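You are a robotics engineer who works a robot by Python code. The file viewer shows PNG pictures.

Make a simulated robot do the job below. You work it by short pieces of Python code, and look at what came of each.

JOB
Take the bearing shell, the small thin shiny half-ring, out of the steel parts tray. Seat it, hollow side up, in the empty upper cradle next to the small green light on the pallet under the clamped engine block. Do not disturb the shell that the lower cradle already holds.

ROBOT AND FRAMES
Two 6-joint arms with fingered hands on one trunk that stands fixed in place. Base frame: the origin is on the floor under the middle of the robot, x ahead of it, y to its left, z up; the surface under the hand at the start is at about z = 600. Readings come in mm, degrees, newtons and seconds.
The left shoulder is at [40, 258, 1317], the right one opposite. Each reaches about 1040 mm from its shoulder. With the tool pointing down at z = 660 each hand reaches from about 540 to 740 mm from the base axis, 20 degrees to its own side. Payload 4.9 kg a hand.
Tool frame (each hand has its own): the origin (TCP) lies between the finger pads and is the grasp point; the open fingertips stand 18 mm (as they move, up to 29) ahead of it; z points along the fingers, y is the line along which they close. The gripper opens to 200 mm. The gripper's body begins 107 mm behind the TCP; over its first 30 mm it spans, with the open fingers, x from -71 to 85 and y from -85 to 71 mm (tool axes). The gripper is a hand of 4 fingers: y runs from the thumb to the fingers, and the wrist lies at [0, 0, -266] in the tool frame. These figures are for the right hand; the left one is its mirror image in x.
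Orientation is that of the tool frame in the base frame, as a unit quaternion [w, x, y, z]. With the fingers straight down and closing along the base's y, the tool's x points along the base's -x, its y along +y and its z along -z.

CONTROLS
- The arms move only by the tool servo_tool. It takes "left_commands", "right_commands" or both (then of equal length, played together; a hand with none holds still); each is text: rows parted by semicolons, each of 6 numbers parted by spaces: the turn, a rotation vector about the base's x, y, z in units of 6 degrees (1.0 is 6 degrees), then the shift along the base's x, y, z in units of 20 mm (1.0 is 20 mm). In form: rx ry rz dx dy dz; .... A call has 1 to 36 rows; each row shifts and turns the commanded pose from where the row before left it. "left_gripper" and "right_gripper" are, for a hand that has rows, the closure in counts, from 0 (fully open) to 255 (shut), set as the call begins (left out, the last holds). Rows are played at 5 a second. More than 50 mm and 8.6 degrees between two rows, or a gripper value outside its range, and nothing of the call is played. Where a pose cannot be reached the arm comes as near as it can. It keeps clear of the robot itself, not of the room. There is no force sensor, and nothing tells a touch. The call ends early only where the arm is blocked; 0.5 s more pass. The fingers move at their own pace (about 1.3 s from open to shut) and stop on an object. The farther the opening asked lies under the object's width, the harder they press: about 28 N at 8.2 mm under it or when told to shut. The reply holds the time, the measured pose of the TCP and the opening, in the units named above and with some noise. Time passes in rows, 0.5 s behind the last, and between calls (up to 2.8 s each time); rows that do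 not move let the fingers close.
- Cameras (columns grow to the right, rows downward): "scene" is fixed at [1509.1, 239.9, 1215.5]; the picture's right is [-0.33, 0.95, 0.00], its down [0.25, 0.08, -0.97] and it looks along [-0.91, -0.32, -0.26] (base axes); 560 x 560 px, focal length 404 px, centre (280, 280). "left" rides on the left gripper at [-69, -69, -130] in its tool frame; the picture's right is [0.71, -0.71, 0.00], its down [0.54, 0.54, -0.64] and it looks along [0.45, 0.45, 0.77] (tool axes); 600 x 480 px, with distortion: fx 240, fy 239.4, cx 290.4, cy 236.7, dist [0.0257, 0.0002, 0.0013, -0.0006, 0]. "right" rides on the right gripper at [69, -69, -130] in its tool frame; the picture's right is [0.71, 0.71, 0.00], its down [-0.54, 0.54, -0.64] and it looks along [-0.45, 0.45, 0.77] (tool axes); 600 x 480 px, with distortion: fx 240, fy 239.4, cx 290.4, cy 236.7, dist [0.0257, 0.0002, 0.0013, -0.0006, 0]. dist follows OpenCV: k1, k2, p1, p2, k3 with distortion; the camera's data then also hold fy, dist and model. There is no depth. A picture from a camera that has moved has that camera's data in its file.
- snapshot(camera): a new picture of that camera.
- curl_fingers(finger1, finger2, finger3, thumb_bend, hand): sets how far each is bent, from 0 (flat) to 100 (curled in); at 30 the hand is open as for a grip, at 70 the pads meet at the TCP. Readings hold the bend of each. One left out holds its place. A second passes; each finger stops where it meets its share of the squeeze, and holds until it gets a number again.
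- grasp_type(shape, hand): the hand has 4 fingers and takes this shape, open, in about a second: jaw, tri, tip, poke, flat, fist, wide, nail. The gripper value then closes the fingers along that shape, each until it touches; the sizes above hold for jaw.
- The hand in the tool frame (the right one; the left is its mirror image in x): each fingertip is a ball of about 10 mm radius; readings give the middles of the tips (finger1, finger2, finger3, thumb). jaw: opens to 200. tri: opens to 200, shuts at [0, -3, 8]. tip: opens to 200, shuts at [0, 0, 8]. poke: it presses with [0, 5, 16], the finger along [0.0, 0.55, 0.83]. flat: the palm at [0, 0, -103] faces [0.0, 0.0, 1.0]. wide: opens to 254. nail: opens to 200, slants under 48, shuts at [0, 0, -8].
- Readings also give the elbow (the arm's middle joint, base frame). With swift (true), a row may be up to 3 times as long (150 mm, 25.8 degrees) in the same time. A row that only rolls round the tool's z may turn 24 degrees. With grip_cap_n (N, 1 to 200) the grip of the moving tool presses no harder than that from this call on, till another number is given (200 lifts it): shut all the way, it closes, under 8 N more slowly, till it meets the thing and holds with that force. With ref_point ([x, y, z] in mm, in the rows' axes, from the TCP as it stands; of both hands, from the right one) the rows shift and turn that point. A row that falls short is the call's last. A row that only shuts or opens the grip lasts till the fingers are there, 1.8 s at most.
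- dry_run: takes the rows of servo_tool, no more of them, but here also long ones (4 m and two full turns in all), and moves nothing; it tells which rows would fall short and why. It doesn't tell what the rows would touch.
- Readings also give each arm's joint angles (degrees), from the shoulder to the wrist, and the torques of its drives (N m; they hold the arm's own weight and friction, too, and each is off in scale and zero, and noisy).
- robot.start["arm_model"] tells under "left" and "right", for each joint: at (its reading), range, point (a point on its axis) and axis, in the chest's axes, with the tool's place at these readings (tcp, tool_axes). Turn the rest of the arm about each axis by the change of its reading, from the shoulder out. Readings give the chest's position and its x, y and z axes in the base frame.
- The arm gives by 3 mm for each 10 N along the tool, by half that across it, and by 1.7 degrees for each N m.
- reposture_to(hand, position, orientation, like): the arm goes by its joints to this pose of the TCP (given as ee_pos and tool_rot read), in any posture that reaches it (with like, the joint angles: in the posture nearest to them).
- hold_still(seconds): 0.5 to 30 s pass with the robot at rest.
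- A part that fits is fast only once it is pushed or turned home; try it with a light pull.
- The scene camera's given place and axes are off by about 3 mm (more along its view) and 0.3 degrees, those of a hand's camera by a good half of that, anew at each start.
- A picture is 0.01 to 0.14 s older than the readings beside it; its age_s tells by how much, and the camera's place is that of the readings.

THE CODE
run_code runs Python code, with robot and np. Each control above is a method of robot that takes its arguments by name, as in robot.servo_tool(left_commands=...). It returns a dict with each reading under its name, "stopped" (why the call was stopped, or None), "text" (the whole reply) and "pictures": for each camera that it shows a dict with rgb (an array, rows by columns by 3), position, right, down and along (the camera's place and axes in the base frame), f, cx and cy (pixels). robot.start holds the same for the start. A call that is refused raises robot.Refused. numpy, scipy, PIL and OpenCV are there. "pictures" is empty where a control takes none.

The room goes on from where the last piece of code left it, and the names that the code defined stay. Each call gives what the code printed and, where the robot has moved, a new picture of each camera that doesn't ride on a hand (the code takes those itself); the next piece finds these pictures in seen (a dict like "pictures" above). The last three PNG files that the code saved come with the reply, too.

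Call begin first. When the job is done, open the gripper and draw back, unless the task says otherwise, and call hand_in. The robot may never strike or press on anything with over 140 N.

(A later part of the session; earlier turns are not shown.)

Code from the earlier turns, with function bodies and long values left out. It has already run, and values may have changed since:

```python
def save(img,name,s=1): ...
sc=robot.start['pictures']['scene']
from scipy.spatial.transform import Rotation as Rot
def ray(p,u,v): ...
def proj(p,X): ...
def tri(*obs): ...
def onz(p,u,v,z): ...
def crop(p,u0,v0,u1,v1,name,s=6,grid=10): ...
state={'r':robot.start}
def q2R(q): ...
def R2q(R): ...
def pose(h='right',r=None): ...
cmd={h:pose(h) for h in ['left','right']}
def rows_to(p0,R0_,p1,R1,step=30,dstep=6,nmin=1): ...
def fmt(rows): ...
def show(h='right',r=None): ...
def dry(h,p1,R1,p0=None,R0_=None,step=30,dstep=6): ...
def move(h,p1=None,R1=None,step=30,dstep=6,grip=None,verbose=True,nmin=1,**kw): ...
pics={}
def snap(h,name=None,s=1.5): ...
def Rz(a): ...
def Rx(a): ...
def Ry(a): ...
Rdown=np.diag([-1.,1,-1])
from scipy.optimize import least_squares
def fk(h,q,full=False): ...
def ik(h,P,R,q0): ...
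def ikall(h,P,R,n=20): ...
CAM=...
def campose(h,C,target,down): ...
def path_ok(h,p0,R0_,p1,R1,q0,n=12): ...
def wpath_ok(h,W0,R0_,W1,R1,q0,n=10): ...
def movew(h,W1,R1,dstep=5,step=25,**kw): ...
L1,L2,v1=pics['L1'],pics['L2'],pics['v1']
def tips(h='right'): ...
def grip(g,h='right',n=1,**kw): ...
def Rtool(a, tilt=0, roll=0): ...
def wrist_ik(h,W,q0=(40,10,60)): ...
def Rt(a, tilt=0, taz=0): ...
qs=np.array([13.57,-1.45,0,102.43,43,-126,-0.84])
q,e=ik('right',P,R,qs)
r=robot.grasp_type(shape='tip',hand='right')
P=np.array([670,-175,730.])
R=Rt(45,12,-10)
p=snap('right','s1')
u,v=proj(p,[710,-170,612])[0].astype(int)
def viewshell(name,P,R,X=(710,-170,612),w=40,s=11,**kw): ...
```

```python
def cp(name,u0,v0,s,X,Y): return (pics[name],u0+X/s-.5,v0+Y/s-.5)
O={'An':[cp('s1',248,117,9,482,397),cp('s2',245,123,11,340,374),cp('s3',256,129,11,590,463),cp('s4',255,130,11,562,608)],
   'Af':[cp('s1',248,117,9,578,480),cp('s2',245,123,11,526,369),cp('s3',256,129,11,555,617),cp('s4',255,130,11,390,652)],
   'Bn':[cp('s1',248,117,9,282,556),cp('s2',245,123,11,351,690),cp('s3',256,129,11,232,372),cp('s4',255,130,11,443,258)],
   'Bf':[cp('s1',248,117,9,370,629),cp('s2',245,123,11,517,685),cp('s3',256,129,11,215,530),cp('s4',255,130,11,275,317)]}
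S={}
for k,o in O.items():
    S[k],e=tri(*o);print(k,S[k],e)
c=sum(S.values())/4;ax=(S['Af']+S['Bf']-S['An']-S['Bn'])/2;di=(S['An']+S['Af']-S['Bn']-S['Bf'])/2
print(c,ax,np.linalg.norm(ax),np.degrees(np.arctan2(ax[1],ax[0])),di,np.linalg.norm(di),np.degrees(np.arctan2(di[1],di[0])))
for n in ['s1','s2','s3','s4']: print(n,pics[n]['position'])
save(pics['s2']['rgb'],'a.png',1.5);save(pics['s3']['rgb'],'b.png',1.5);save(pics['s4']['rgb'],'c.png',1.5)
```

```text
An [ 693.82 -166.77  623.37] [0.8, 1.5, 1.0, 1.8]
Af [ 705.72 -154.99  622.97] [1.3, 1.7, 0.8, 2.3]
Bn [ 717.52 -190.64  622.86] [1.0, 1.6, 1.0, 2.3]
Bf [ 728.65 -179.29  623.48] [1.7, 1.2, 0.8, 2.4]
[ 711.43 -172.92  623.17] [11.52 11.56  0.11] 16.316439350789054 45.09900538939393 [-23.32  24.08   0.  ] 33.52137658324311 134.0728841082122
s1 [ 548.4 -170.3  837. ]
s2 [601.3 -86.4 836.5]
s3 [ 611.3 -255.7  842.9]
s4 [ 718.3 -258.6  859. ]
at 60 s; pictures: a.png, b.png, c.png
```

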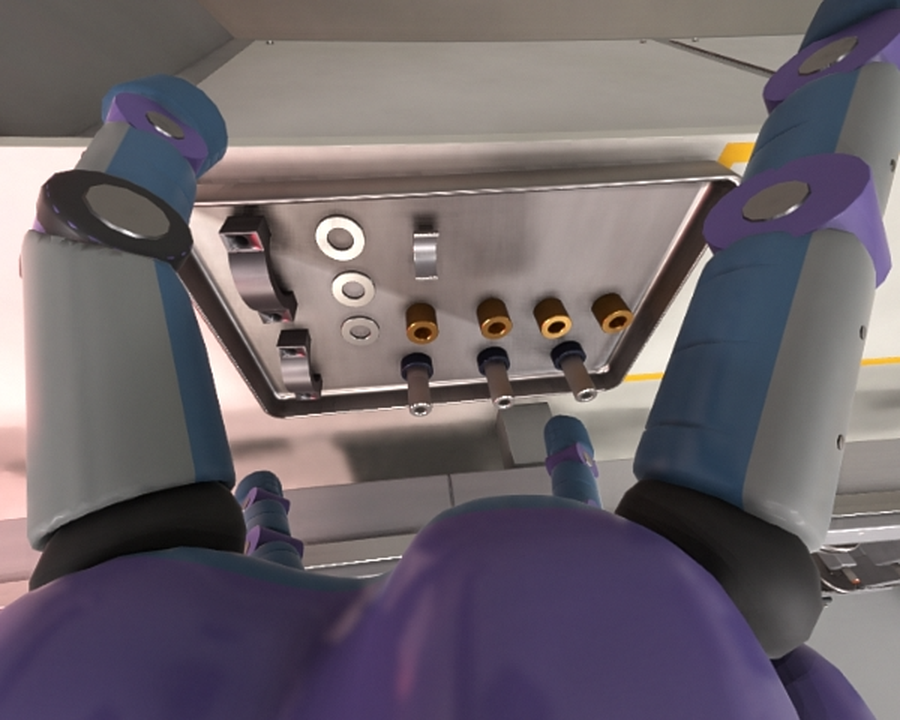

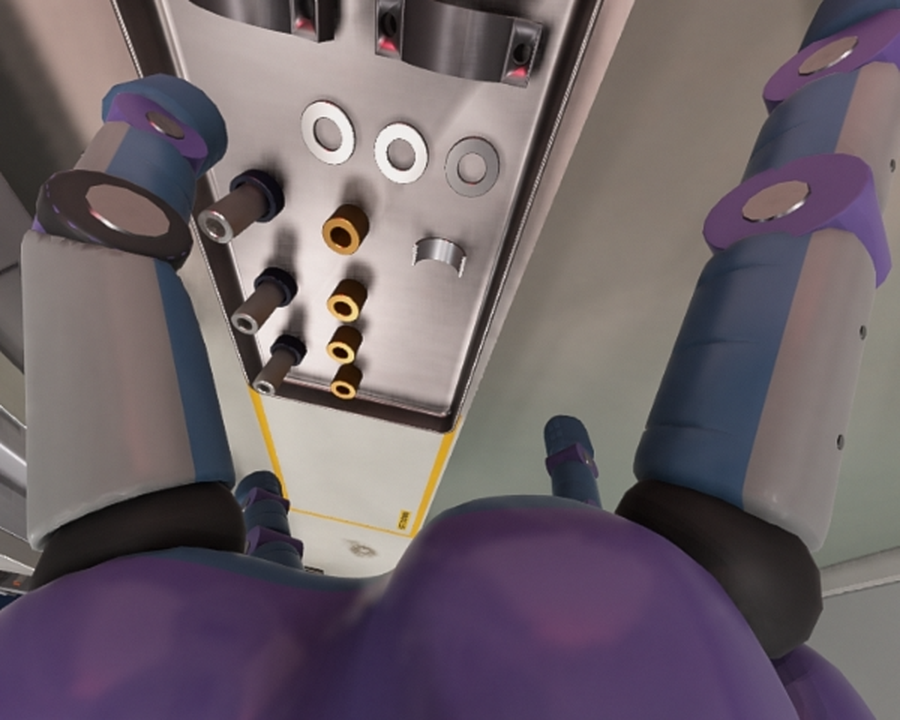

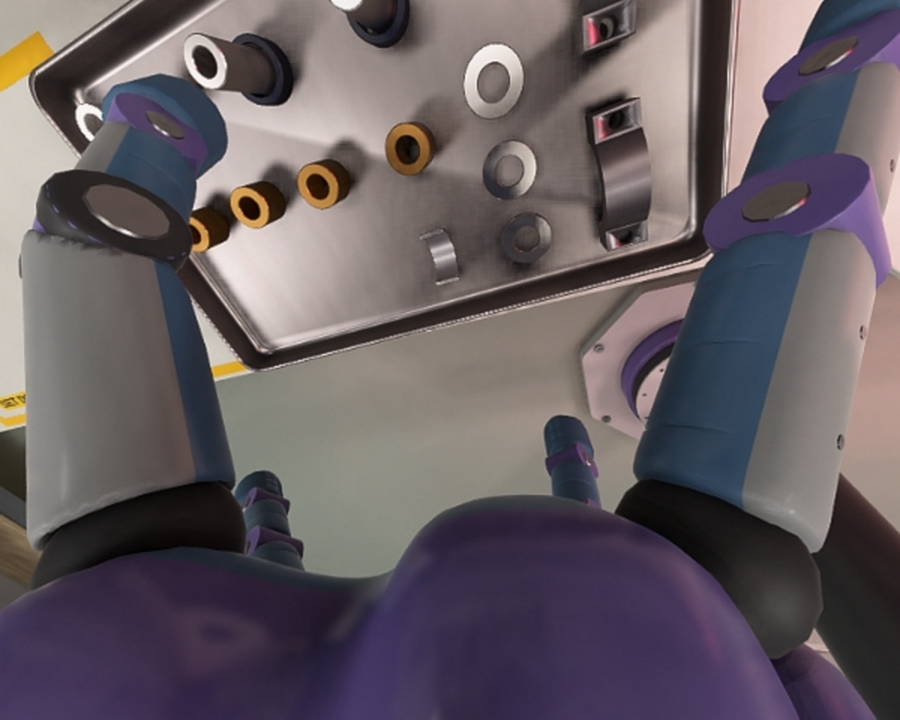

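```python
print('pin1',tri((v1,320,329.5),(L1,327.5,253.5)))
print('pin2',tri((v1,330,315),(L1,336,241)))
print('pin3',tri((v1,301,338),(L1,339.5,252)))
print('post',tri((v1,341.5,269),(L1,319,221),(sc,78,313.5)))
move('right',[660,-220,850],Rt(45,20,-10),step=25)
t=dry('right',np.array([640,-400,1060.]),Rt(45,20,-30));print(t)
t=dry('right',np.array([690,-570,1080.]),Rt(45,10,-40),np.array([640,-400,1060.]),Rt(45,20,-30));print(t)
print(path_ok('right',*cmd['right'],np.array([640,-400,1060.]),Rt(45,20,-30),state['r']['right_joint angles']))
```

```text
pin1 (array([ 894.74, -649.1 , 1003.24]), [2.9, 2.9])
pin2 (array([ 933.29, -626.33,  942.18]), [2.4, 2.4])
pin3 (array([1024.89, -792.64,  942.68]), [4.8, 4.8])
post (array([ 805.55, -514.48,  890.55]), [3.3, 2.0, 2.8])
right t 64.5 pos [ 659.6 -219.5  850.3] x [-0.66  0.7  -0.28] y [0.67 0.71 0.2 ] z [ 0.33 -0.06 -0.94] gap 199.4 stopped None
   joints [18.8, -8.2, 0.0, 93.6, 25.8, -113.3, -8.9] elbow [187.9, -205.7, 977.1] tq [22.8, -2.29, -0.1, 13.1, -0.24, 0.32, -0.1]
right hand would fall short: row 10 (row 10: joint 5 at its end (1 is at the shoulder); short by 19.0 mm and 1.0 degrees; no clear posture reaches the last pose from here; it does with the tool turned by [14.0, 0.0, 4.0] degrees about the base axes)
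right fingertips at the last pose, as now bent (base frame): [[541.0, -299.0, 1024.0], [719.0, -322.0, 1062.0], [732.0, -496.0, 1121.0], [566.0, -479.0, 1043.0]]
every row is in reach
right fingertips at the last pose, as now bent (base frame): [[608.0, -285.0, 865.0], [789.0, -312.0, 876.0], [808.0, -493.0, 901.0], [634.0, -466.0, 849.0]]
(False, array([  33.39,   18.48,    0.  ,  103.55,   83.58, -164.  ,   27.28]), 12)
at 64 s; pictures: scene
```

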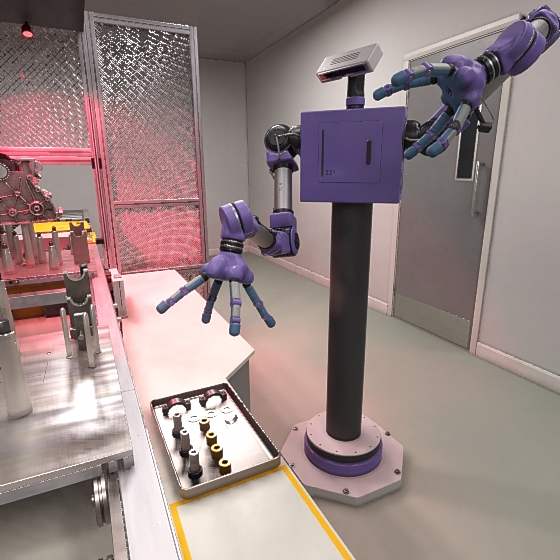

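```python
def route_ok(h,wps,verbose=True):
    p,R=cmd[h];q=state['r'][h+'_joint angles'];ok=True
    for P1,R1 in wps:
        P1=np.array(P1,float);o,q,i=path_ok(h,p,R,P1,R1,q,8)
        if verbose: print(P1,o,q,i)
        ok&=o;p,R=P1,R1
    return ok
route_ok('right',[((730,-330,1050),Rt(45,22,-10)),((720,-480,1080),Rt(45,15,-20)),((700,-570,1080),Rt(45,12,-30)),((715,-600,1050),Rt(45,10,-30)),((715,-600,970),Rt(45,10,-10))])
```

```text
[ 730. -330. 1050.] True [  41.48    7.64    0.     89.27   57.75 -140.19    6.99] 8
[ 720. -480. 1080.] True [  49.93   23.42    0.     76.3    74.81 -147.5     6.14] 8
[ 700. -570. 1080.] True [  52.66   31.03    0.     68.16   76.15 -145.24   -1.96] 8
[ 715. -600. 1050.] True [  56.57   30.9     0.     56.35   66.05 -134.23  -14.3 ] 8
[ 715. -600.  970.] True [  50.63   31.7     0.     53.63   63.45 -120.87  -22.33] 8
at 64 s; pictures: none, as the robot has not moved
```

```python
move('right',[730,-330,1050],Rt(45,22,-10),step=25)
move('right',[720,-480,1080],Rt(45,15,-20),step=25)
p=snap('right','k0')
move('right',[700,-570,1080],Rt(45,12,-30),step=20)
robot.hold_still(seconds=0.5)
p=snap('right','k1')
u,v=proj(p,[715,-600,960])[0].astype(int);print(u,v)
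crop(p,u-55,v-55,u+55,v+55,'a.png',9)
```

```text
right t 66.9 pos [ 727.8 -329.1 1049.4] x [-0.65  0.7  -0.3 ] y [0.67 0.72 0.21] z [ 0.36 -0.06 -0.93] gap 199.4 stopped None
   joints [41.4, 7.6, 0.0, 89.3, 57.9, -140.3, 7.0] elbow [309.8, -307.6, 1059.6] tq [28.83, 2.9, -0.18, 11.39, -0.22, 0.26, -0.09]
right t 68.8 pos [ 718.2 -479.3 1081. ] x [-0.68  0.69 -0.23] y [0.69 0.71 0.11] z [ 0.24 -0.09 -0.97] gap 199.4 stopped None
   joints [50.0, 23.4, 0.0, 76.3, 75.3, -148.1, 6.5] elbow [321.9, -405.6, 1120.3] tq [29.32, 6.74, -0.22, 11.76, -0.21, 0.2, 0.01]
right t 70.1 pos [ 699.4 -569.3 1080.6] x [-0.69  0.7  -0.2 ] y [0.7  0.71 0.06] z [ 0.18 -0.1  -0.98] gap 199.4 stopped None
   joints [52.7, 31.0, 0.0, 68.2, 76.4, -145.3, -1.9] elbow [311.8, -451.3, 1148.5] tq [28.55, 8.39, -0.11, 11.94, -0.26, 0.14, 0.0]
272 145
at 71 s; pictures: scene, k0.png, k1.png, a.png
```

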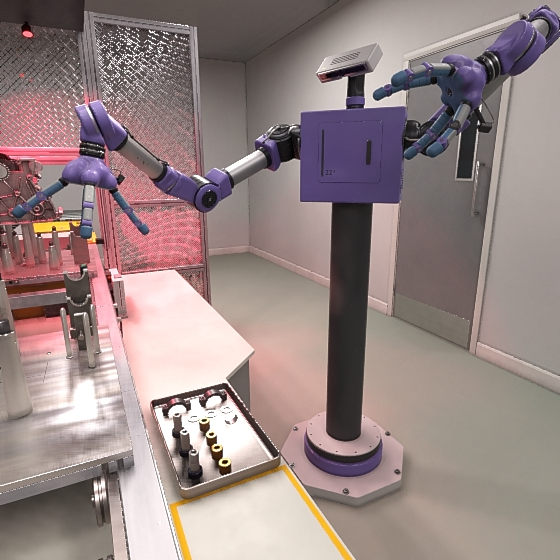

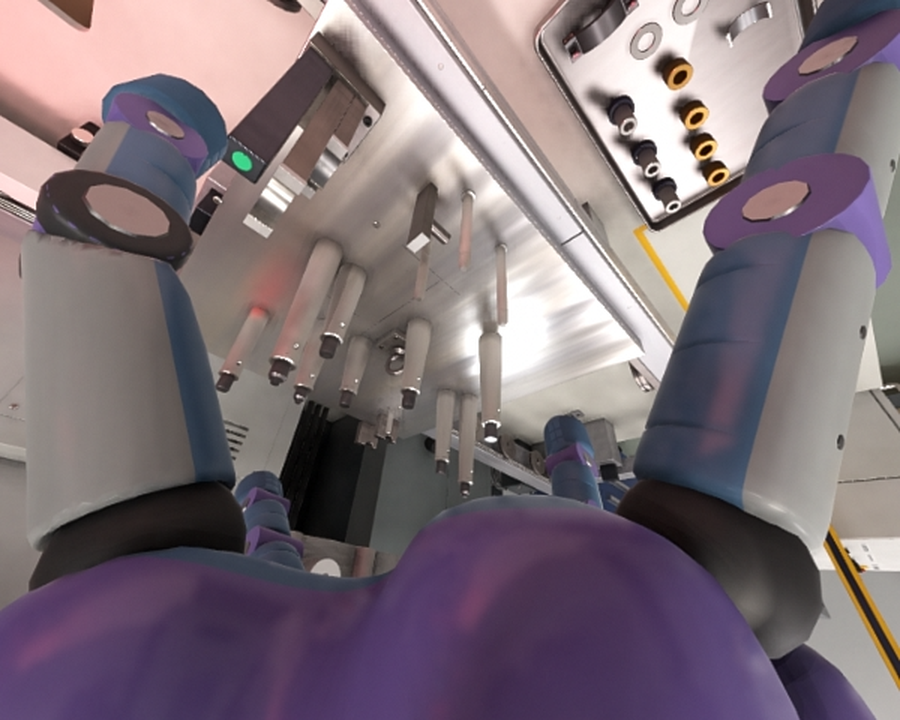

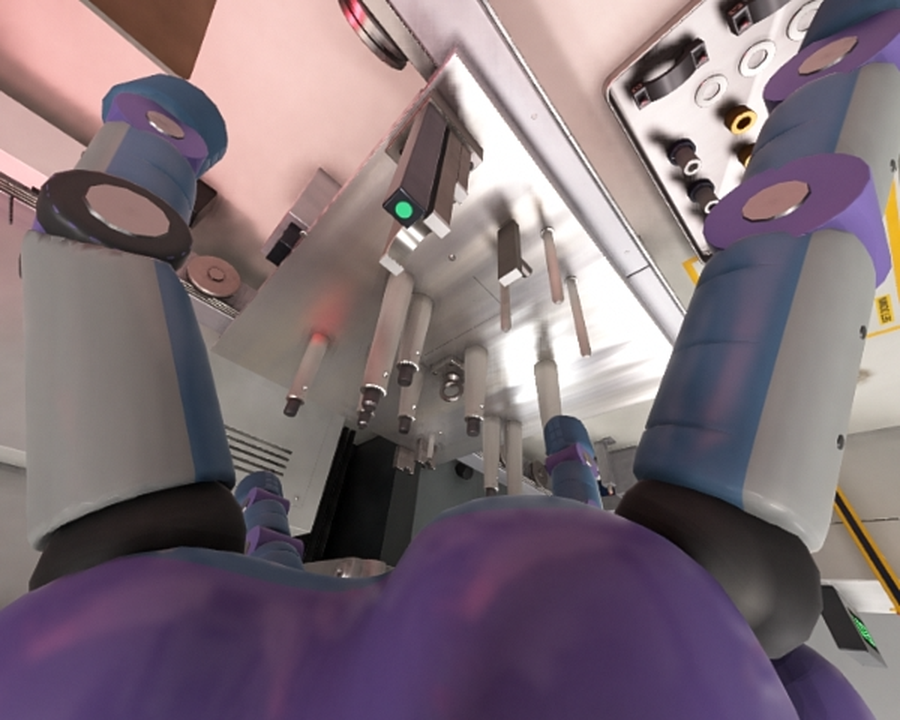

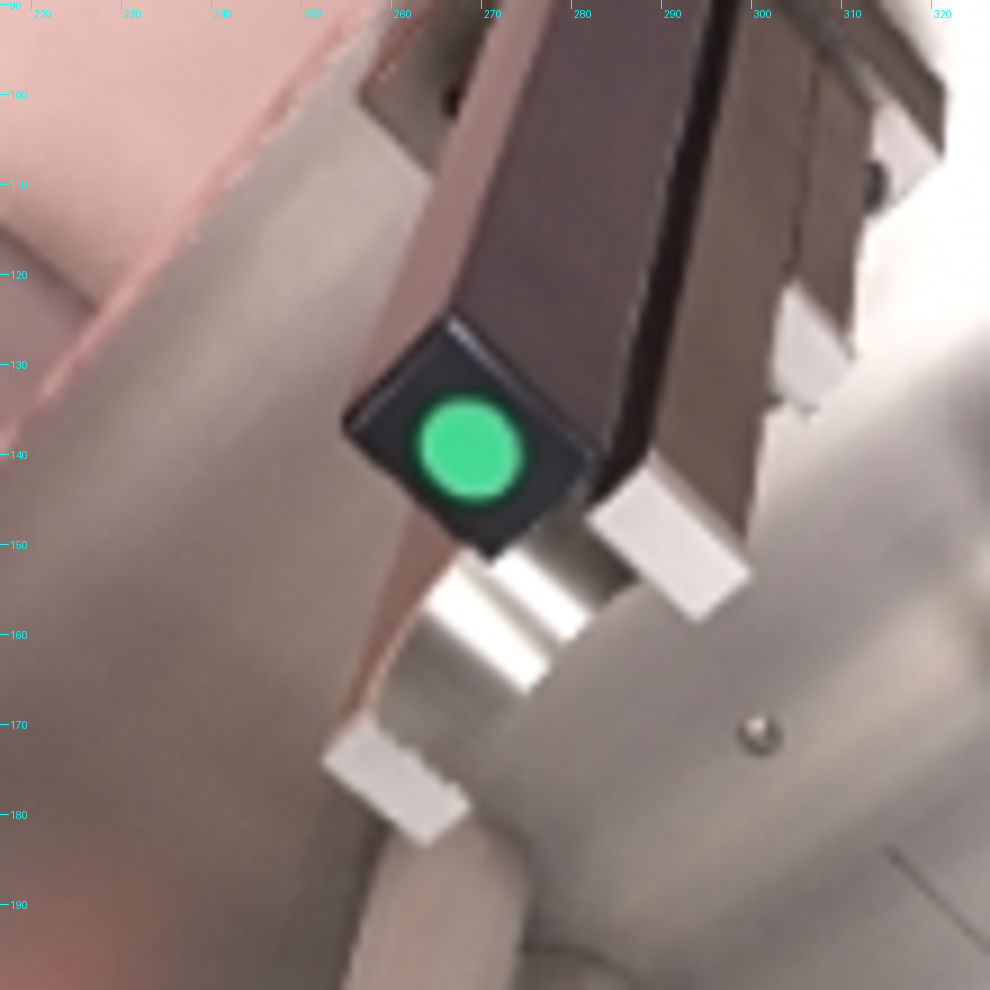

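```python
K=(718,-597,965)
viewshell('k2',[725,-595,1050],Rt(0,10,-40),X=K,w=55,s=9)
viewshell('k3',[735,-590,1050],Rt(-50,8,-40),X=K,w=55,s=9)
viewshell('k4',[735,-590,1050],Rt(-110,8,-40),X=K,w=55,s=9)
```

```text
right t 72.6 pos [ 724.7 -593.9 1051.8] x [ 0.01  0.99 -0.11] y [0.99 0.01 0.13] z [ 0.13 -0.11 -0.99] gap 199.4 stopped None
   joints [59.0, 28.6, 0.0, 53.2, 61.2, -133.4, 29.7] elbow [339.9, -437.1, 1175.3] tq [31.01, 7.94, -0.11, 12.9, -0.12, 0.16, -0.09]
k2 280 150
right t 75.3 pos [ 735.2 -588.6 1050.5] x [0.77 0.64 0.03] y [ 0.63 -0.76  0.13] z [ 0.11 -0.08 -0.99] gap 199.4 stopped None
   joints [63.2, 27.3, 0.0, 46.4, 58.3, -131.5, 77.4] elbow [350.5, -429.9, 1195.6] tq [32.06, 6.44, -0.13, 12.86, -0.13, 0.15, -0.05]
k3 262 174
right t 78.2 pos [ 734.2 -588.2 1050.4] x [ 0.93 -0.34  0.13] y [-0.35 -0.94  0.05] z [ 0.11 -0.09 -0.99] gap 199.4 stopped None
   joints [62.6, 27.4, 0.0, 47.3, 58.4, -131.6, 137.7] elbow [351.6, -428.6, 1192.3] tq [32.15, 7.07, -0.3, 13.28, -0.11, 0.25, -0.06]
k4 280 192
at 79 s; pictures: scene, k2c.png, k3c.png, k4c.png
```

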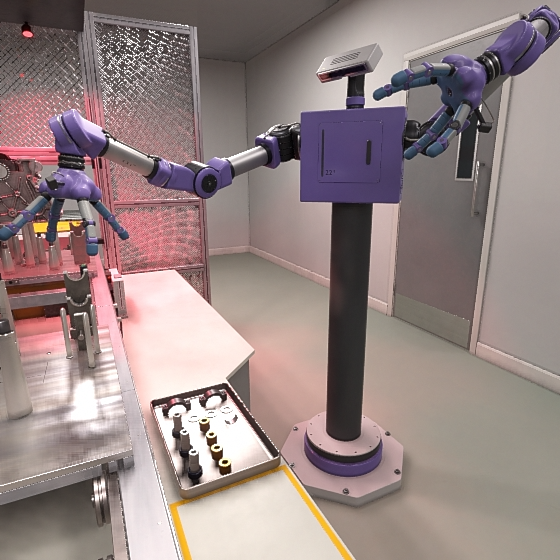

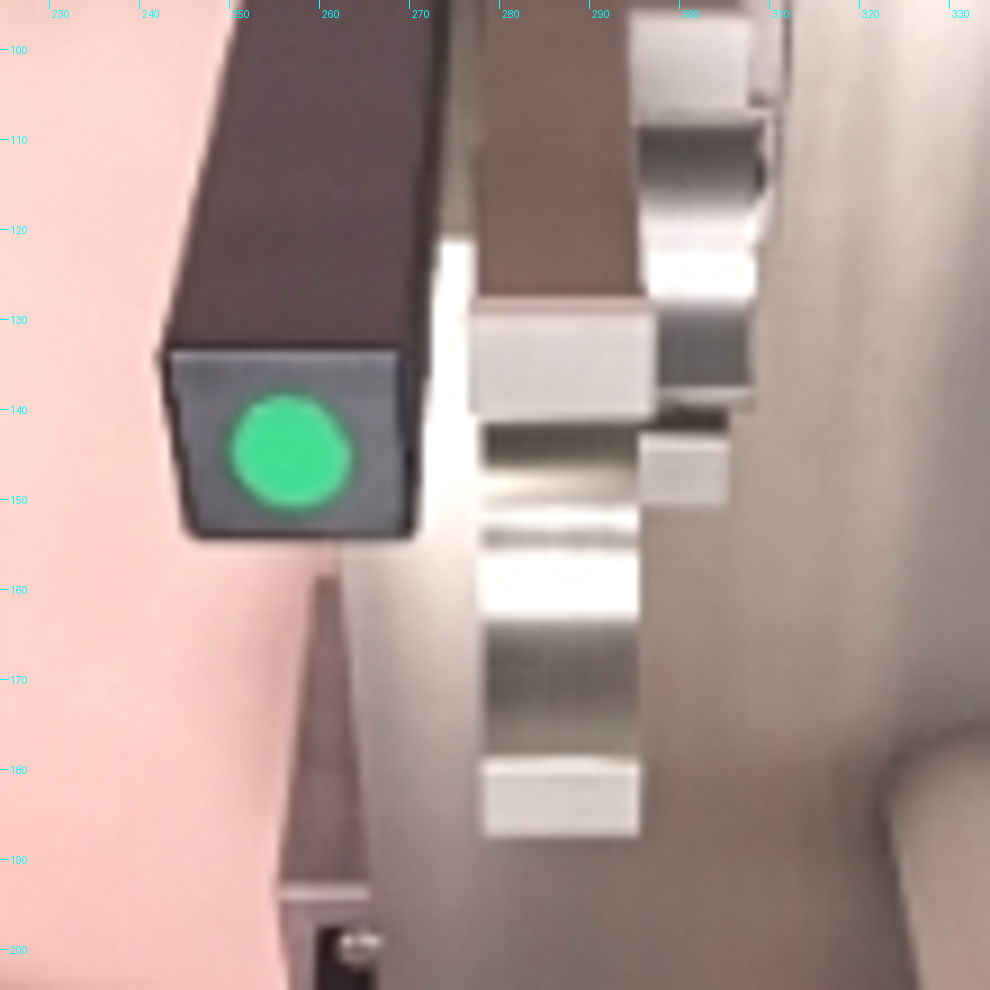

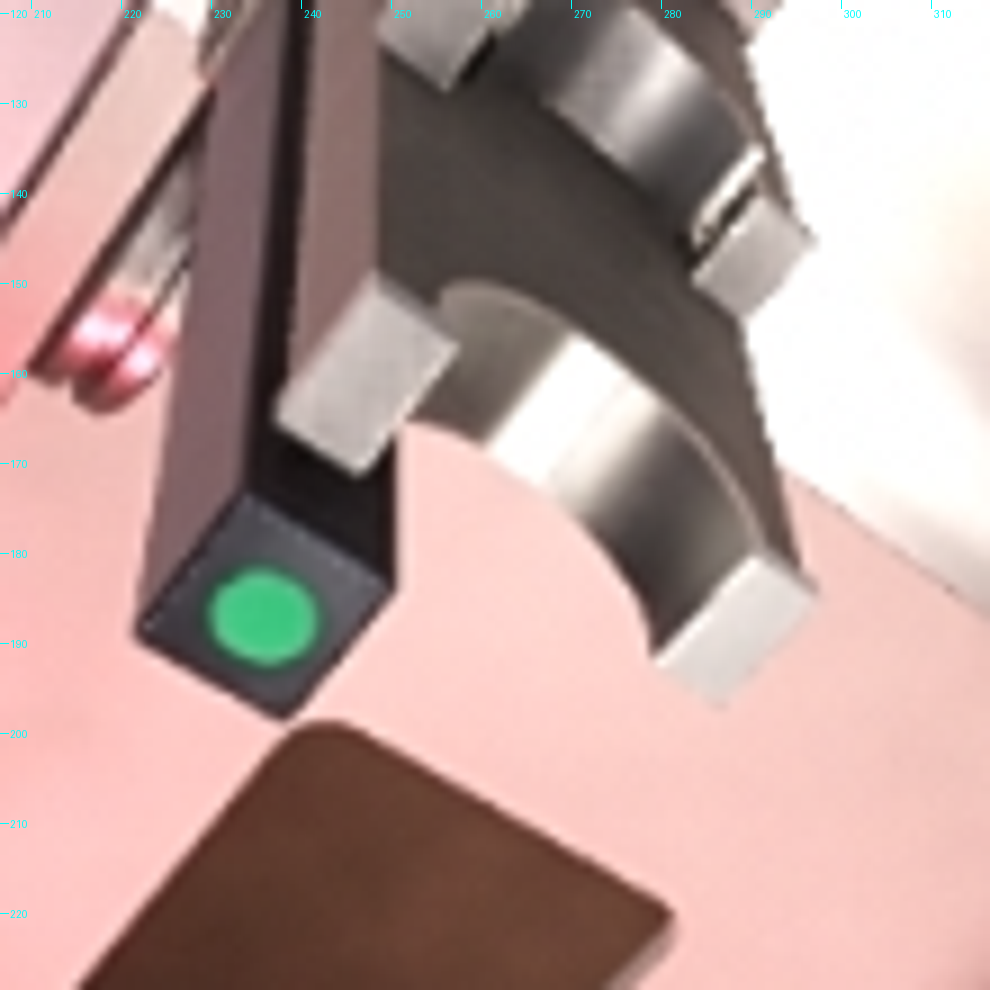

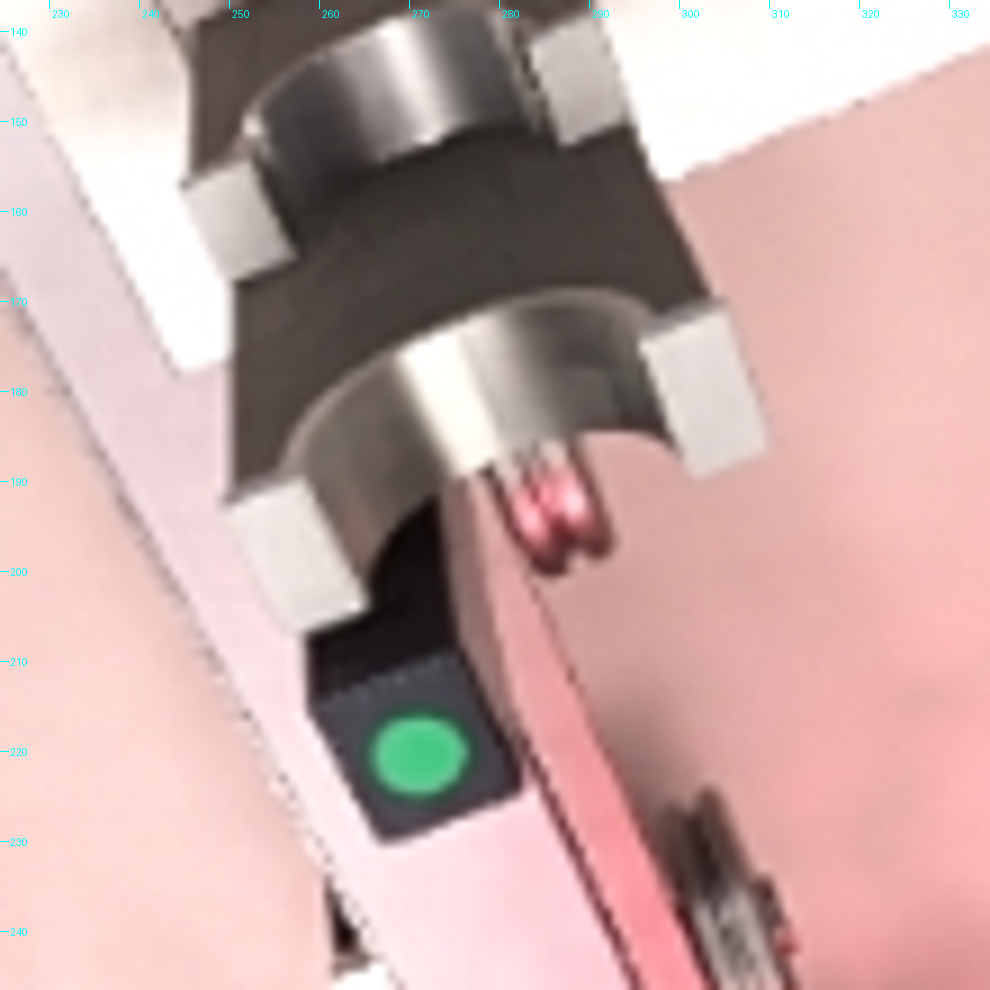

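```python
ann={'k1':((217,90,9),dict(Aon=(648,458),Ain=(586,516),Aif=(697,623),Aof=(753,572),Bin=(365,717),Bon=(321,761),Bof=(425,847),Bif=(471,806),PAn=(452,314),PBn=(341,424),PBf=(490,561),PAf=(600,460),L=(471,449))),
'k2':((225,95,9),dict(Aon=(470,312),Aof=(655,312),Ain=(471,421),Aif=(654,418),Bin=(482,760),Bif=(640,757),Bon=(483,837),Bof=(640,835),PAn=(160,350),PAf=(405,348),PBn=(190,541),PBf=(415,539),L=(292,451))),
'k3':((207,119,9),dict(Aof=(377,268),Aif=(459,347),Ain=(358,476),Aon=(274,415),Bif=(757,555),Bof=(818,593),Bon=(720,708),Bin=(653,660),PAf=(247,487),PBf=(397,587),PBn=(285,721),PAn=(133,633),L=(264,616))),
'k4':((225,137,9),dict(Aof=(225,500),Aif=(305,478),Ain=(369,606),Aon=(290,636),Bif=(641,342),Bof=(722,305),Bon=(771,449),Bin=(697,478),PAf=(310,708),PBf=(453,650),PBn=(522,793),PAn=(385,845),L=(419,755)))}
OBS=[]
for n,((u0,v0,s),d) in ann.items():
    for k,(X,Y) in d.items(): OBS.append((n,'c'+k,u0+X/s-.5,v0+Y/s-.5))
for k,o in O.items():
    for n,(p,u,v) in zip(['s1','s2','s3','s4'],o): OBS.append((n,'s'+k,u,v))
def adj(p,m,d=None):
    C=np.stack([p['right'],p['down'],p['along']],1);u,s,vt=np.linalg.svd(C);C=u@vt
    pos=p['position']+C@m[:3];C2=C@Rot.from_rotvec(m[3:6],degrees=True).as_matrix()
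    if d is not None:
        pos=pos+d[:3];C2=Rot.from_rotvec(d[3:6],degrees=True).as_matrix()@C2
    q=dict(p);q.update(position=pos,right=C2[:,0],down=C2[:,1],along=C2[:,2]);return q
def bundle(OBS):
    views=sorted({o[0] for o in OBS});names=sorted({o[1] for o in OBS})
    X0=np.array([tri(*[(pics[o[0]],o[2],o[3]) for o in OBS if o[1]==n])[0] for n in names])
    byv={v:([names.index(o[1]) for o in OBS if o[0]==v],np.array([o[2:] for o in OBS if o[0]==v])) for v in views}
    nv=len(views)
    def f(x):
        m=x[:6];D=x[6:6+6*nv].reshape(nv,6);X=x[6+6*nv:].reshape(-1,3)
        r=[m[:3]/1.8,m[3:]/0.2,(D[:,:3]/0.35).ravel(),(D[:,3:]/0.1).ravel()]
        for i,v in enumerate(views):
            idx,uv=byv[v];r.append(((proj(adj(pics[v],m,D[i]),X[idx])-uv)/0.35).ravel())
        return np.concatenate(r)
    s=least_squares(f,np.r_[np.zeros(6+6*nv),X0.ravel()],loss='soft_l1',f_scale=2)
    x=s.x;cov=np.linalg.inv(s.jac.T@s.jac)
    print('mount',x[:6],'sd',np.sqrt(np.diag(cov))[:6],'rms',np.sqrt(np.mean(s.fun**2)))
    D=x[6:6+6*nv].reshape(nv,6)
    for v,d in zip(views,D): print(v,d)
    return x[:6],dict(zip(names,x[6+6*nv:].reshape(-1,3))),dict(zip(views,D))
M,PT,DV=bundle(OBS)
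e_=np.array([1,1,0])/2**.5;n_=np.array([-1,1,0])/2**.5
Kc=np.mean([PT['c'+k] for k in ['Ain','Aif','Bin','Bif']],0);print('cradle centre',Kc)
for k,X in PT.items():
    ref=Kc if k[0]=='c' else np.mean([PT['s'+k] for k in O],0)
    print(k,X,' e,n,z:',np.array([(X-ref)@e_,(X-ref)@n_,(X-ref)[2]]))
```

```text
mount [ 1.16 -0.57 -0.74  0.12  0.13  0.1 ] sd [0.78 1.55 1.71 0.19 0.18 0.2 ] rms 0.6235397576300244
k1 [-0.05  0.02 -0.2   0.02  0.09  0.  ]
k2 [-0.03  0.13 -0.03  0.05 -0.    0.02]
k3 [ 0.02 -0.28  0.28 -0.15 -0.01  0.02]
k4 [ 0.06  0.11 -0.04  0.03 -0.03 -0.03]
s1 [ 0.1  -0.14  0.11 -0.04 -0.07 -0.02]
s2 [-0.1   0.13 -0.12  0.06  0.06  0.01]
s3 [ 0.04  0.06  0.02  0.02 -0.02  0.  ]
s4 [-0.04 -0.05 -0.01 -0.02  0.02 -0.  ]
cradle centre [ 726.26 -594.44  973.14]
cAif [ 718.86 -574.76  973.48]  e,n,z: [ 8.69 19.14  0.34]
cAin [ 706.83 -586.76  973.36]  e,n,z: [-8.31 19.17  0.22]
cAof [ 712.64 -568.09  971.61]  e,n,z: [ 9.01 28.26 -1.53]
cAon [ 700.09 -579.79  972.7 ]  e,n,z: [-8.14 28.86 -0.43]
cBif [ 745.61 -602.11  973.04]  e,n,z: [  8.26 -19.11  -0.1 ]
cBin [ 733.73 -614.13  972.67]  e,n,z: [ -8.64 -19.2   -0.46]
cBof [ 752.25 -608.33  973.24]  e,n,z: [  8.56 -28.2    0.11]
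cBon [ 740.07 -620.35  973.83]  e,n,z: [ -8.56 -28.09   0.69]
cL [ 695.12 -596.97  980.88]  e,n,z: [-23.81  20.22   7.74]
cPAf [ 696.44 -583.58  979.53]  e,n,z: [-13.4   28.76   6.39]
cPAn [ 681.68 -598.06  979.72]  e,n,z: [-34.08  28.96   6.58]
cPBf [ 708.61 -596.    980.13]  e,n,z: [-13.58  11.37   6.99]
cPBn [ 693.97 -610.59  979.91]  e,n,z: [-34.26  11.41   6.78]
sAf [ 705.58 -153.96  620.06]  e,n,z: [ 8.69 16.93 -0.09]
sAn [ 693.57 -165.86  620.41]  e,n,z: [-8.21 17.01  0.26]
sBf [ 728.86 -178.48  620.39]  e,n,z: [  7.82 -16.87   0.24]
sBn [ 717.59 -190.02  619.75]  e,n,z: [ -8.31 -17.07  -0.41]
at 79 s; pictures: none, as the robot has not moved
```

```python
Sc=np.mean([PT['s'+k] for k in O],0);print(Sc)
def Rg(t,te=0,a=45):
    # pinch along heading a, lean t about the pinch axis toward -n, lean te toward +e
    return Rz(a)@Ry(-te)@Rx(-t)@Rz(-90)@Rdown
print(Rg(25))
ball=Sc-12*n_+[0,0,-7]
for t in [15,20,25,30,35]:
    for te in [0,2,4]:
        R=Rg(t,te);P=ball-8*R[:,2]
        q,e=ik('right',P,R,[45,-7,0,25,8,-63,-18])
        P2=Kc-12*n_+[0,0,-7]-8*R[:,2]
        q2,e2=ik('right',P2,R,[50,29,0,53,55,-121,-22])
        print(t,te,q,round(e,1),'|',q2,round(e2,1))
def A(n): return adj(pics[n],M,DV.get(n))
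def rel(X,ref): return np.array([(X-ref)@e_,(X-ref)@n_,X[2]])
f=1/1.5
for nm,obs in dict(bolt1=[('s1',324,367),('s2',420,409),('s3',213,227)],bolt2=[('s1',393,401),('s2',503,401),('s3',244,324),('s4',203,62)],
    brass1=[('s1',380,307),('s2',423,330),('s3',342,236),('s4',409,149)],washer=[('s1',391,186),('s2',340,238),('s3',472,166),('s4',526,237)],washer2=[('s1',354,228),('s2',353,288),('s3',401,153),('s4',510,170)]).items():
    X,e=tri(*[(A(n),u*f-.17,v*f-.17) for n,u,v in obs]);print(nm,rel(X,Sc),e)
print('rim A',rel(onz(A('s2'),283,129,624),Sc),'rim B',rel(onz(A('s2'),300,409*f,624),Sc),'bench edge',rel(onz(A('s2'),300,140*f,600),Sc))
```

```text
[ 711.4  -172.08  620.15]
[[-0.64  0.71  0.3 ]
 [ 0.64  0.71 -0.3 ]
 [-0.42 -0.   -0.91]]
15 0 [ 49.95  -9.43   0.     9.72  -6.08 -61.19  -9.13] 3.8 | [  50.87   28.      0.     55.04   50.28 -116.99  -23.73] 0.0
15 2 [ 45.81  -9.13   0.    17.26  -3.69 -63.27 -10.72] 0.0 | [  49.88   29.      0.     56.23   52.65 -116.18  -23.6 ] 0.0
15 4 [ 41.02  -8.84   0.    25.86  -1.17 -65.39 -12.42] 0.0 | [  48.88   30.01    0.     57.34   54.96 -115.25  -23.54] 0.0
20 0 [ 45.19 -10.84   0.    16.72 -12.63 -62.38  -5.25] 0.0 | [  45.98   28.33    0.     62.28   48.08 -114.23  -23.07] 0.0
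20 2 [ 40.17 -10.61   0.    25.75 -10.11 -64.32  -7.51] 0.0 | [  45.04   29.37    0.     63.32   50.32 -113.21  -22.87] 0.0
20 4 [ 37.07 -10.33   0.    31.1   -8.37 -64.47  -9.18] 0.0 | [  44.09   30.43    0.     64.29   52.5  -112.06  -22.73] 0.0
25 0 [ 40.5  -12.23   0.    23.15 -19.57 -62.76  -1.87] 0.0 | [  41.6    28.55    0.     68.33   44.87 -110.68  -22.85] 0.0
25 2 [ 37.   -12.01   0.    29.27 -17.83 -62.98  -3.89] 0.0 | [  40.7    29.62    0.     69.26   46.98 -109.52  -22.54] 0.0
25 4 [ 34.35 -11.75   0.    33.72 -16.41 -62.47  -5.52] 0.0 | [  39.77   30.71    0.     70.14   49.05 -108.24  -22.27] 0.0
30 0 [ 38.04 -13.48   0.    25.1  -27.77 -61.37   2.55] 0.0 | [  37.57   28.62    0.     73.45   40.85 -106.59  -22.85] 0.0
30 2 [ 34.93 -13.29   0.    30.46 -26.35 -60.96   0.59] 0.0 | [  36.7    29.71    0.     74.3    42.86 -105.35  -22.39] 0.0
30 4 [ 32.48 -13.06   0.    34.54 -25.17 -60.08  -0.98] 0.0 | [  35.81   30.82    0.     75.1    44.82 -103.99  -21.97] 0.0
35 0 [ 36.87 -14.58   0.    24.44 -36.81 -59.6    8.34] 0.0 | [  33.83   28.55    0.     77.78   36.17 -102.09  -22.93] 0.0
35 2 [ 33.8  -14.41   0.    29.71 -35.6  -58.87   6.33] 0.0 | [  32.99   29.63    0.     78.55   38.05 -100.83  -22.31] 0.0
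35 4 [ 31.4  -14.22   0.    33.7  -34.63 -57.76   4.83] 0.0 | [ 32.13  30.73   0.    79.29  39.89 -99.44 -21.72] 0.0
bolt1 [  -9.53 -132.68  656.08] [1.0, 0.5, 1.1]
bolt2 [  65.9  -129.88  657.2 ] [0.7, 1.0, 1.2, 0.7]
brass1 [ -4.42 -66.49 623.68] [0.5, 0.8, 0.5, 0.9]
washer [-58.13   8.46 603.89] [0.6, 0.5, 0.7, 0.2]
washer2 [-56.69 -35.1  603.57] [0.2, 0.3, 0.3, 0.4]
rim A [ -0.57  45.28 624.  ] rim B [  23.4  -186.27  624.  ] bench edge [ 16.82  65.47 600.  ]
at 79 s; pictures: none, as the robot has not moved
```

```python
RG=Rg(25,0.5)
wps=[((715,-560,1075),Rt(45,12,-30)),((720,-480,1075),Rt(45,18,-25)),((730,-330,1030),Rt(45,24,-20)),((715,-220,850),Rg(25,5)),((712,-180,730),RG)]
if route_ok('right',wps):
    for P,R in wps: move('right',P,R,step=25,verbose=False)
    show()
    grip(210,grip_cap_n=6)
    robot.hold_still(seconds=0.5)
    p=snap('right','f1')
    crop(p,130,140,390,340,'a.png',4)
```

```text
[ 715. -560. 1075.] True [  54.36   28.79    0.     65.24   71.33 -142.26   -4.61] 8
[ 720. -480. 1075.] True [  47.37   23.14    0.     79.71   69.88 -143.57    3.37] 8
[ 730. -330. 1030.] True [  38.87    4.95    0.     90.13   46.84 -134.78    1.29] 8
[ 715. -220.  850.] True [  26.41  -12.54    0.     80.27    6.04 -104.08  -10.75] 8
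[ 712. -180.  730.] True [ 28.13 -14.96   0.    59.35  -7.98 -87.02  -8.62] 8
OFF by 11.187493016757577 0.7286498635194161 t: 89.5
left_ee_pos: [518.3, 193.6, 1326.5]
left_tool_rot: [0.411, 0.852, -0.195, 0.257]
left_finger_gap: 199.8
left_shape: jaw
left_bend: [30.0, 30.0, 30.0, 30.0]
left_fingertips: [[-109.6, -0.1, 8.3], [-0.4, 109.7, 7.7], [110.0, 0.3, 8.0], [0.4, -110.0, 7.5]]
left_joint angles: [-1.4, 137.2, 0.0, 117.6, 4.5, 54.1, 31.0]
left_joint torques: [14.0, 10.88, -0.12, -9.01, 1.09, 0.39, -0.06]
left_elbow: [79.7, 512.4, 1591.9]
right_ee_pos: [714.0, -224.0, 860.4]
right_tool_rot: [0.211, 0.381, 0.899, -0.04]
right_finger_gap: 199.4
right_shape: tip
right_bend: [0.0, 30.0, 0.0, 30.0]
right_fingertips: [[144.4, -0.4, -12.2], [-0.8, 110.1, 8.0], [-146.0, 0.1, -12.5], [-0.6, -109.6, 8.7]]
right_joint angles: [27.0, -12.0, 0.0, 81.3, 8.4, -106.6, -10.4]
right_joint torques: [25.13, -3.89, -0.1, 14.02, -0.35, 0.28, -0.11]
right_elbow: [237.0, -179.9, 1003.7]
right hand out of reach, approached as far as the arm can: row 9 (row 9: the arm would meet the robot's body; short by 12.0 mm and 0.0 degrees)
right joints allow a turn about the tool's z of: [180.0, -160.0]
chest position: [-0.7, 0.1, 1316.6]
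chest axes: [[1.0, 0.0, 0.0], [0.0, 1.0, 0.0], [0.0, 0.0, 1.0]]
OFF by 137.66978608249522 4.6560571002759685 t: 89.8
left_ee_pos: [518.4, 193.6, 1326.5]
left_tool_rot: [0.411, 0.853, -0.194, 0.258]
left_finger_gap: 199.8
left_shape: jaw
left_bend: [30.0, 30.0, 30.0, 30.0]
left_fingertips: [[-109.6, -0.1, 8.3], [-0.4, 109.7, 7.7], [110.0, 0.3, 8.0], [0.4, -110.0, 7.5]]
left_joint angles: [-1.4, 137.2, 0.0, 117.6, 4.5, 54.1, 30.9]
left_joint torques: [14.07, 10.73, 0.18, -8.8, 1.01, 0.26, -0.02]
left_elbow: [79.5, 511.0, 1589.6]
right_ee_pos: [714.0, -224.1, 860.4]
right_tool_rot: [0.211, 0.381, 0.899, -0.04]
right_finger_gap: 199.4
right_shape: tip
right_bend: [0.0, 30.0, 0.0, 30.0]
right_fingertips: [[144.4, -0.4, -12.2], [-0.8, 110.1, 8.0], [-146.0, 0.1, -12.5], [-0.6, -109.6, 8.7]]
right_joint angles: [26.9, -12.0, 0.0, 81.4, 8.4, -106.6, -10.4]
right_joint torques: [25.43, -3.65, -0.29, 13.73, -0.36, 0.18, -0.07]
right_elbow: [235.8, -182.6, 1004.9]
right hand out of reach, approached as far as the arm can: row 1 (row 1: the arm would meet the robot's body; short by 21.0 mm and 1.0 degrees)
right joints allow a turn about the tool's z of: [180.0, -160.0]
chest position: [-0.6, 0.1, 1316.6]
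chest axes: [[1.0, 0.0, 0.0], [0.0, 1.0, 0.0], [0.0, 0.0, 1.0]]
right t 89.8 pos [ 714.  -224.1  860.4] x [-0.62  0.67 -0.41] y [0.7  0.71 0.09] z [ 0.35 -0.23 -0.91] gap 199.4 stopped None
   joints [26.9, -12.0, 0.0, 81.4, 8.4, -106.6, -10.4] elbow [235.8, -182.6, 1004.9] tq [25.43, -3.65, -0.29, 13.73, -0.36, 0.18, -0.07]
tip gap 36.0 bend [0.0, 63.0, 0.0, 63.0] tips [[144.1, -0.1, -11.6], [0.2, 28.2, 7.9], [-145.1, 0.4, -11.6], [0.0, -26.6, 7.8]]
at 93 s; pictures: scene, f1.png, a.png
```

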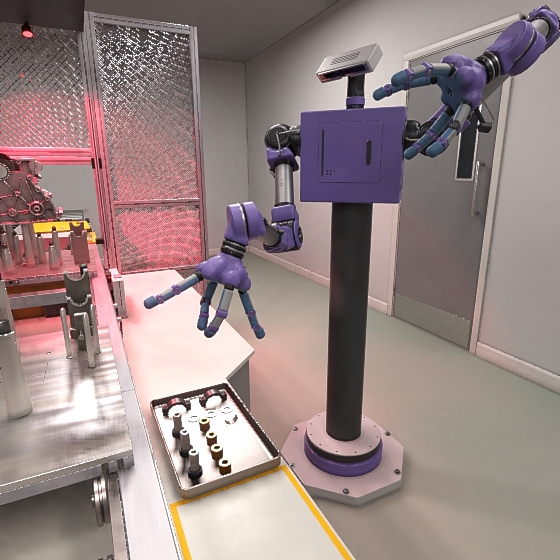

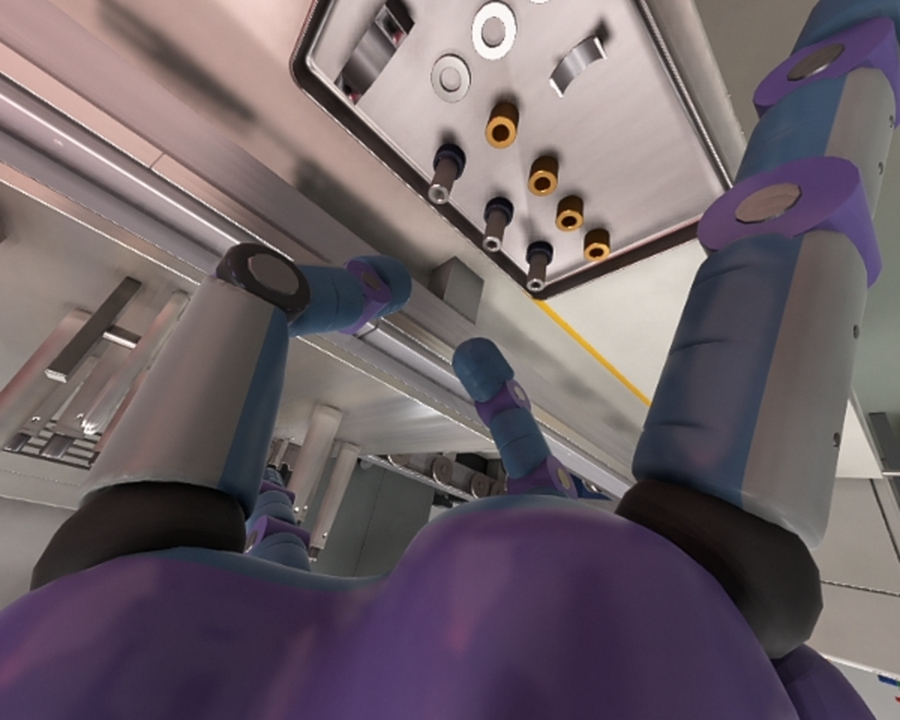

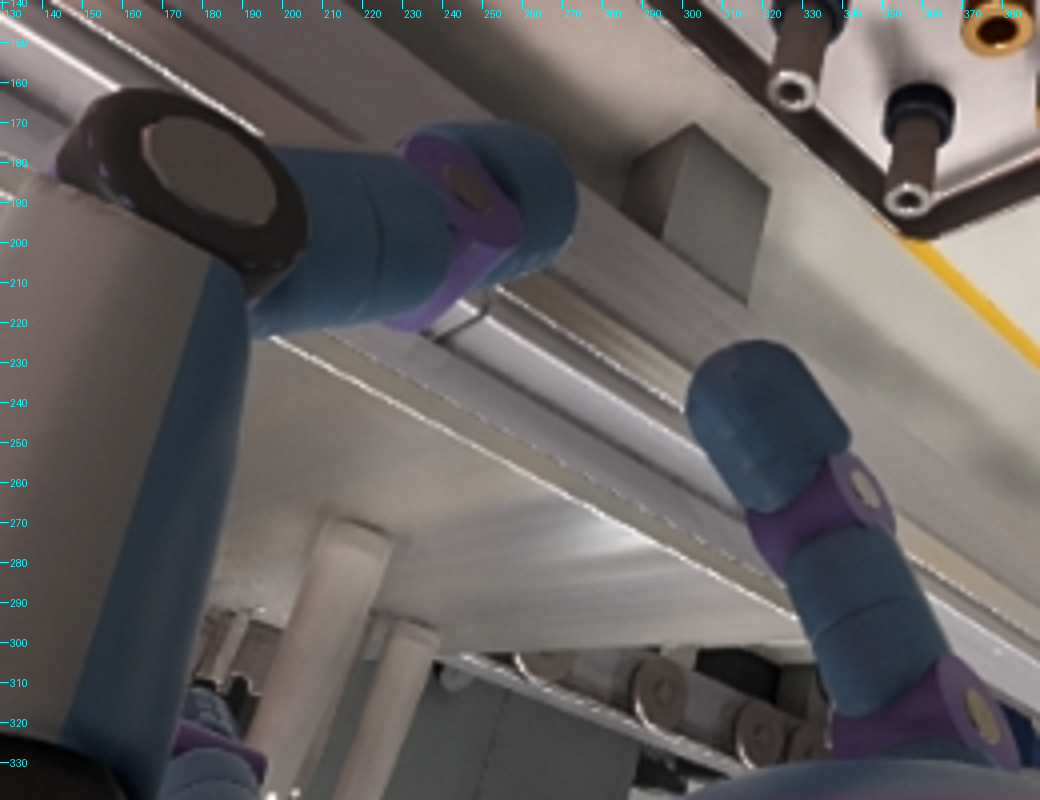

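```python
cmd['right']=pose('right')
class Short(Exception): pass
def move(h,p1=None,R1=None,step=30,dstep=6,grip=None,verbose=True,nmin=1,**kw):
    p0,R0_=cmd[h]
    p1=p0 if p1 is None else np.array(p1,float)
    R1=R0_ if R1 is None else R1
    rows=rows_to(p0,R0_,p1,R1,step,dstep,nmin)
    for i in range(0,len(rows),36):
        a={h+'_commands':fmt(rows[i:i+36])}
        if grip is not None: a[h+'_gripper']=grip
        a.update(kw)
        r=robot.servo_tool(**a);state['r']=r
        if r['stopped'] or 'out of reach' in r['text']:
            cmd[h]=pose(h);show(h)
            raise Short(str(r['stopped'])+' '+' '.join(l for l in r['text'].split('\n') if 'reach' in l or 'block' in l))
    pm,Rm=pose(h)
    cmd[h]=(p1,R1)
    if verbose: show(h);print('   err',pm-p1,Rot.from_matrix(Rm@R1.T).as_rotvec(degrees=True))
    return r
def dryroute(h,wps,n=None):
    p,R=cmd[h];rows=[];n=n or max(1,36//len(wps))
    for P1,R1 in wps:
        rows+=rows_to(p,R,P1,R1,1e5,1e5,n);p,R=np.array(P1,float),R1
    return robot.dry_run(**{h+'_commands':fmt(rows)})['text'].split('\n')[0]
for t in [16,18,20,22,25]:
    for te in [0,1.5,3]:
        R=Rg(t,te);P=ball-8*R[:,2]
        print(t,te,dryroute('right',[((712,-235,760),Rg(t,te)),(P+[0,-25,60],R),(P+[0,0,25],R),(P,R)],6)[:230])
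```

```text
16 0 right hand would fall short: row 24 (row 24: the arm is stretched; short by 4.0 mm and 0.0 degrees; no clear posture reaches the last pose from here; it does with the tool turned by [20.0, -20.0, 8.0] degrees about the base axes)
16 1.5 every row is in reach
16 3 every row is in reach
18 0 every row is in reach
18 1.5 every row is in reach
18 3 every row is in reach
20 0 every row is in reach
20 1.5 every row is in reach
20 3 every row is in reach
22 0 every row is in reach
22 1.5 every row is in reach
22 3 every row is in reach
25 0 every row is in reach
25 1.5 every row is in reach
25 3 every row is in reach
at 93 s; pictures: scene
```

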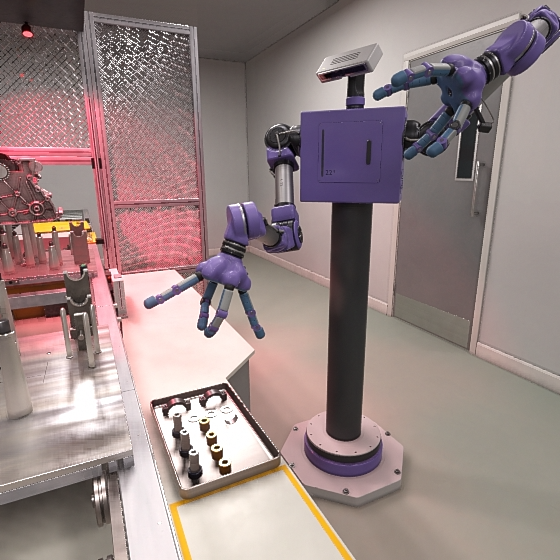

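```python
def toolcam(m=None):
    p=dict(pics['f1']);C=CAM['right'][1]
    p.update(position=CAM['right'][0].copy(),right=C[0],down=C[1],along=C[2])
    return adj(p,M if m is None else m)
Pm,Rm=pose('right');p=pics['f1']
print('given cam in tool',Rm.T@(p['position']-Pm),Rm.T@p['right'],Rm.T@p['down'],Rm.T@p['along'])
TC=toolcam()
def onx(u,v,x):
    o,d=ray(TC,u,v);return o+d*(x-o[0])/d[0]
for nm,u,v,x in [('thDIP',246.3,186.3,11),('thPIP',181.8,182,12),('f2DIP',345.5,261.3,11),('f2PIP',375,318.8,12)]: print(nm,onx(u,v,x))
from PIL import ImageDraw
def overlay(p,box,curves,name,s=8):
    im=crop(p,*box,name,s);d=ImageDraw.Draw(im)
    for uv,col in curves:
        pts=[((u-box[0]+.5)*s,(v-box[1]+.5)*s) for u,v in uv]
        if len(pts)==1: x,y=pts[0];d.ellipse([x-2,y-2,x+2,y+2],outline=col)
        else: d.line(pts,fill=col,width=1)
    im.save(name)
def sphere(cam,c,r=10):
    c=np.array(c,float);v=c-cam['position'];D=np.linalg.norm(v);v/=D
    a=np.cross(v,[0.3,0.2,1]);a/=np.linalg.norm(a);b=np.cross(v,a);th=np.linspace(0,2*np.pi,60)
    return proj(cam,c-v*r*r/D+r*np.sqrt(1-r*r/D/D)*(np.outer(np.cos(th),a)+np.outer(np.sin(th),b)))
ft=state['r']['right_fingertips']
overlay(p,(220,160,360,280),[(sphere(TC,ft[1]),'yellow'),(sphere(TC,ft[3]),'yellow')],'a.png',7)
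```

```text
given cam in tool [  68.5   -66.81 -130.58] [0.71 0.71 0.  ] [-0.54  0.54 -0.64] [-0.46  0.46  0.76]
thDIP [ 11.   -41.91 -15.27]
thPIP [ 12.   -67.55 -47.44]
f2DIP [11.   46.96 -9.5 ]
f2PIP [ 12.    64.43 -47.84]
at 93 s; pictures: a.png
```

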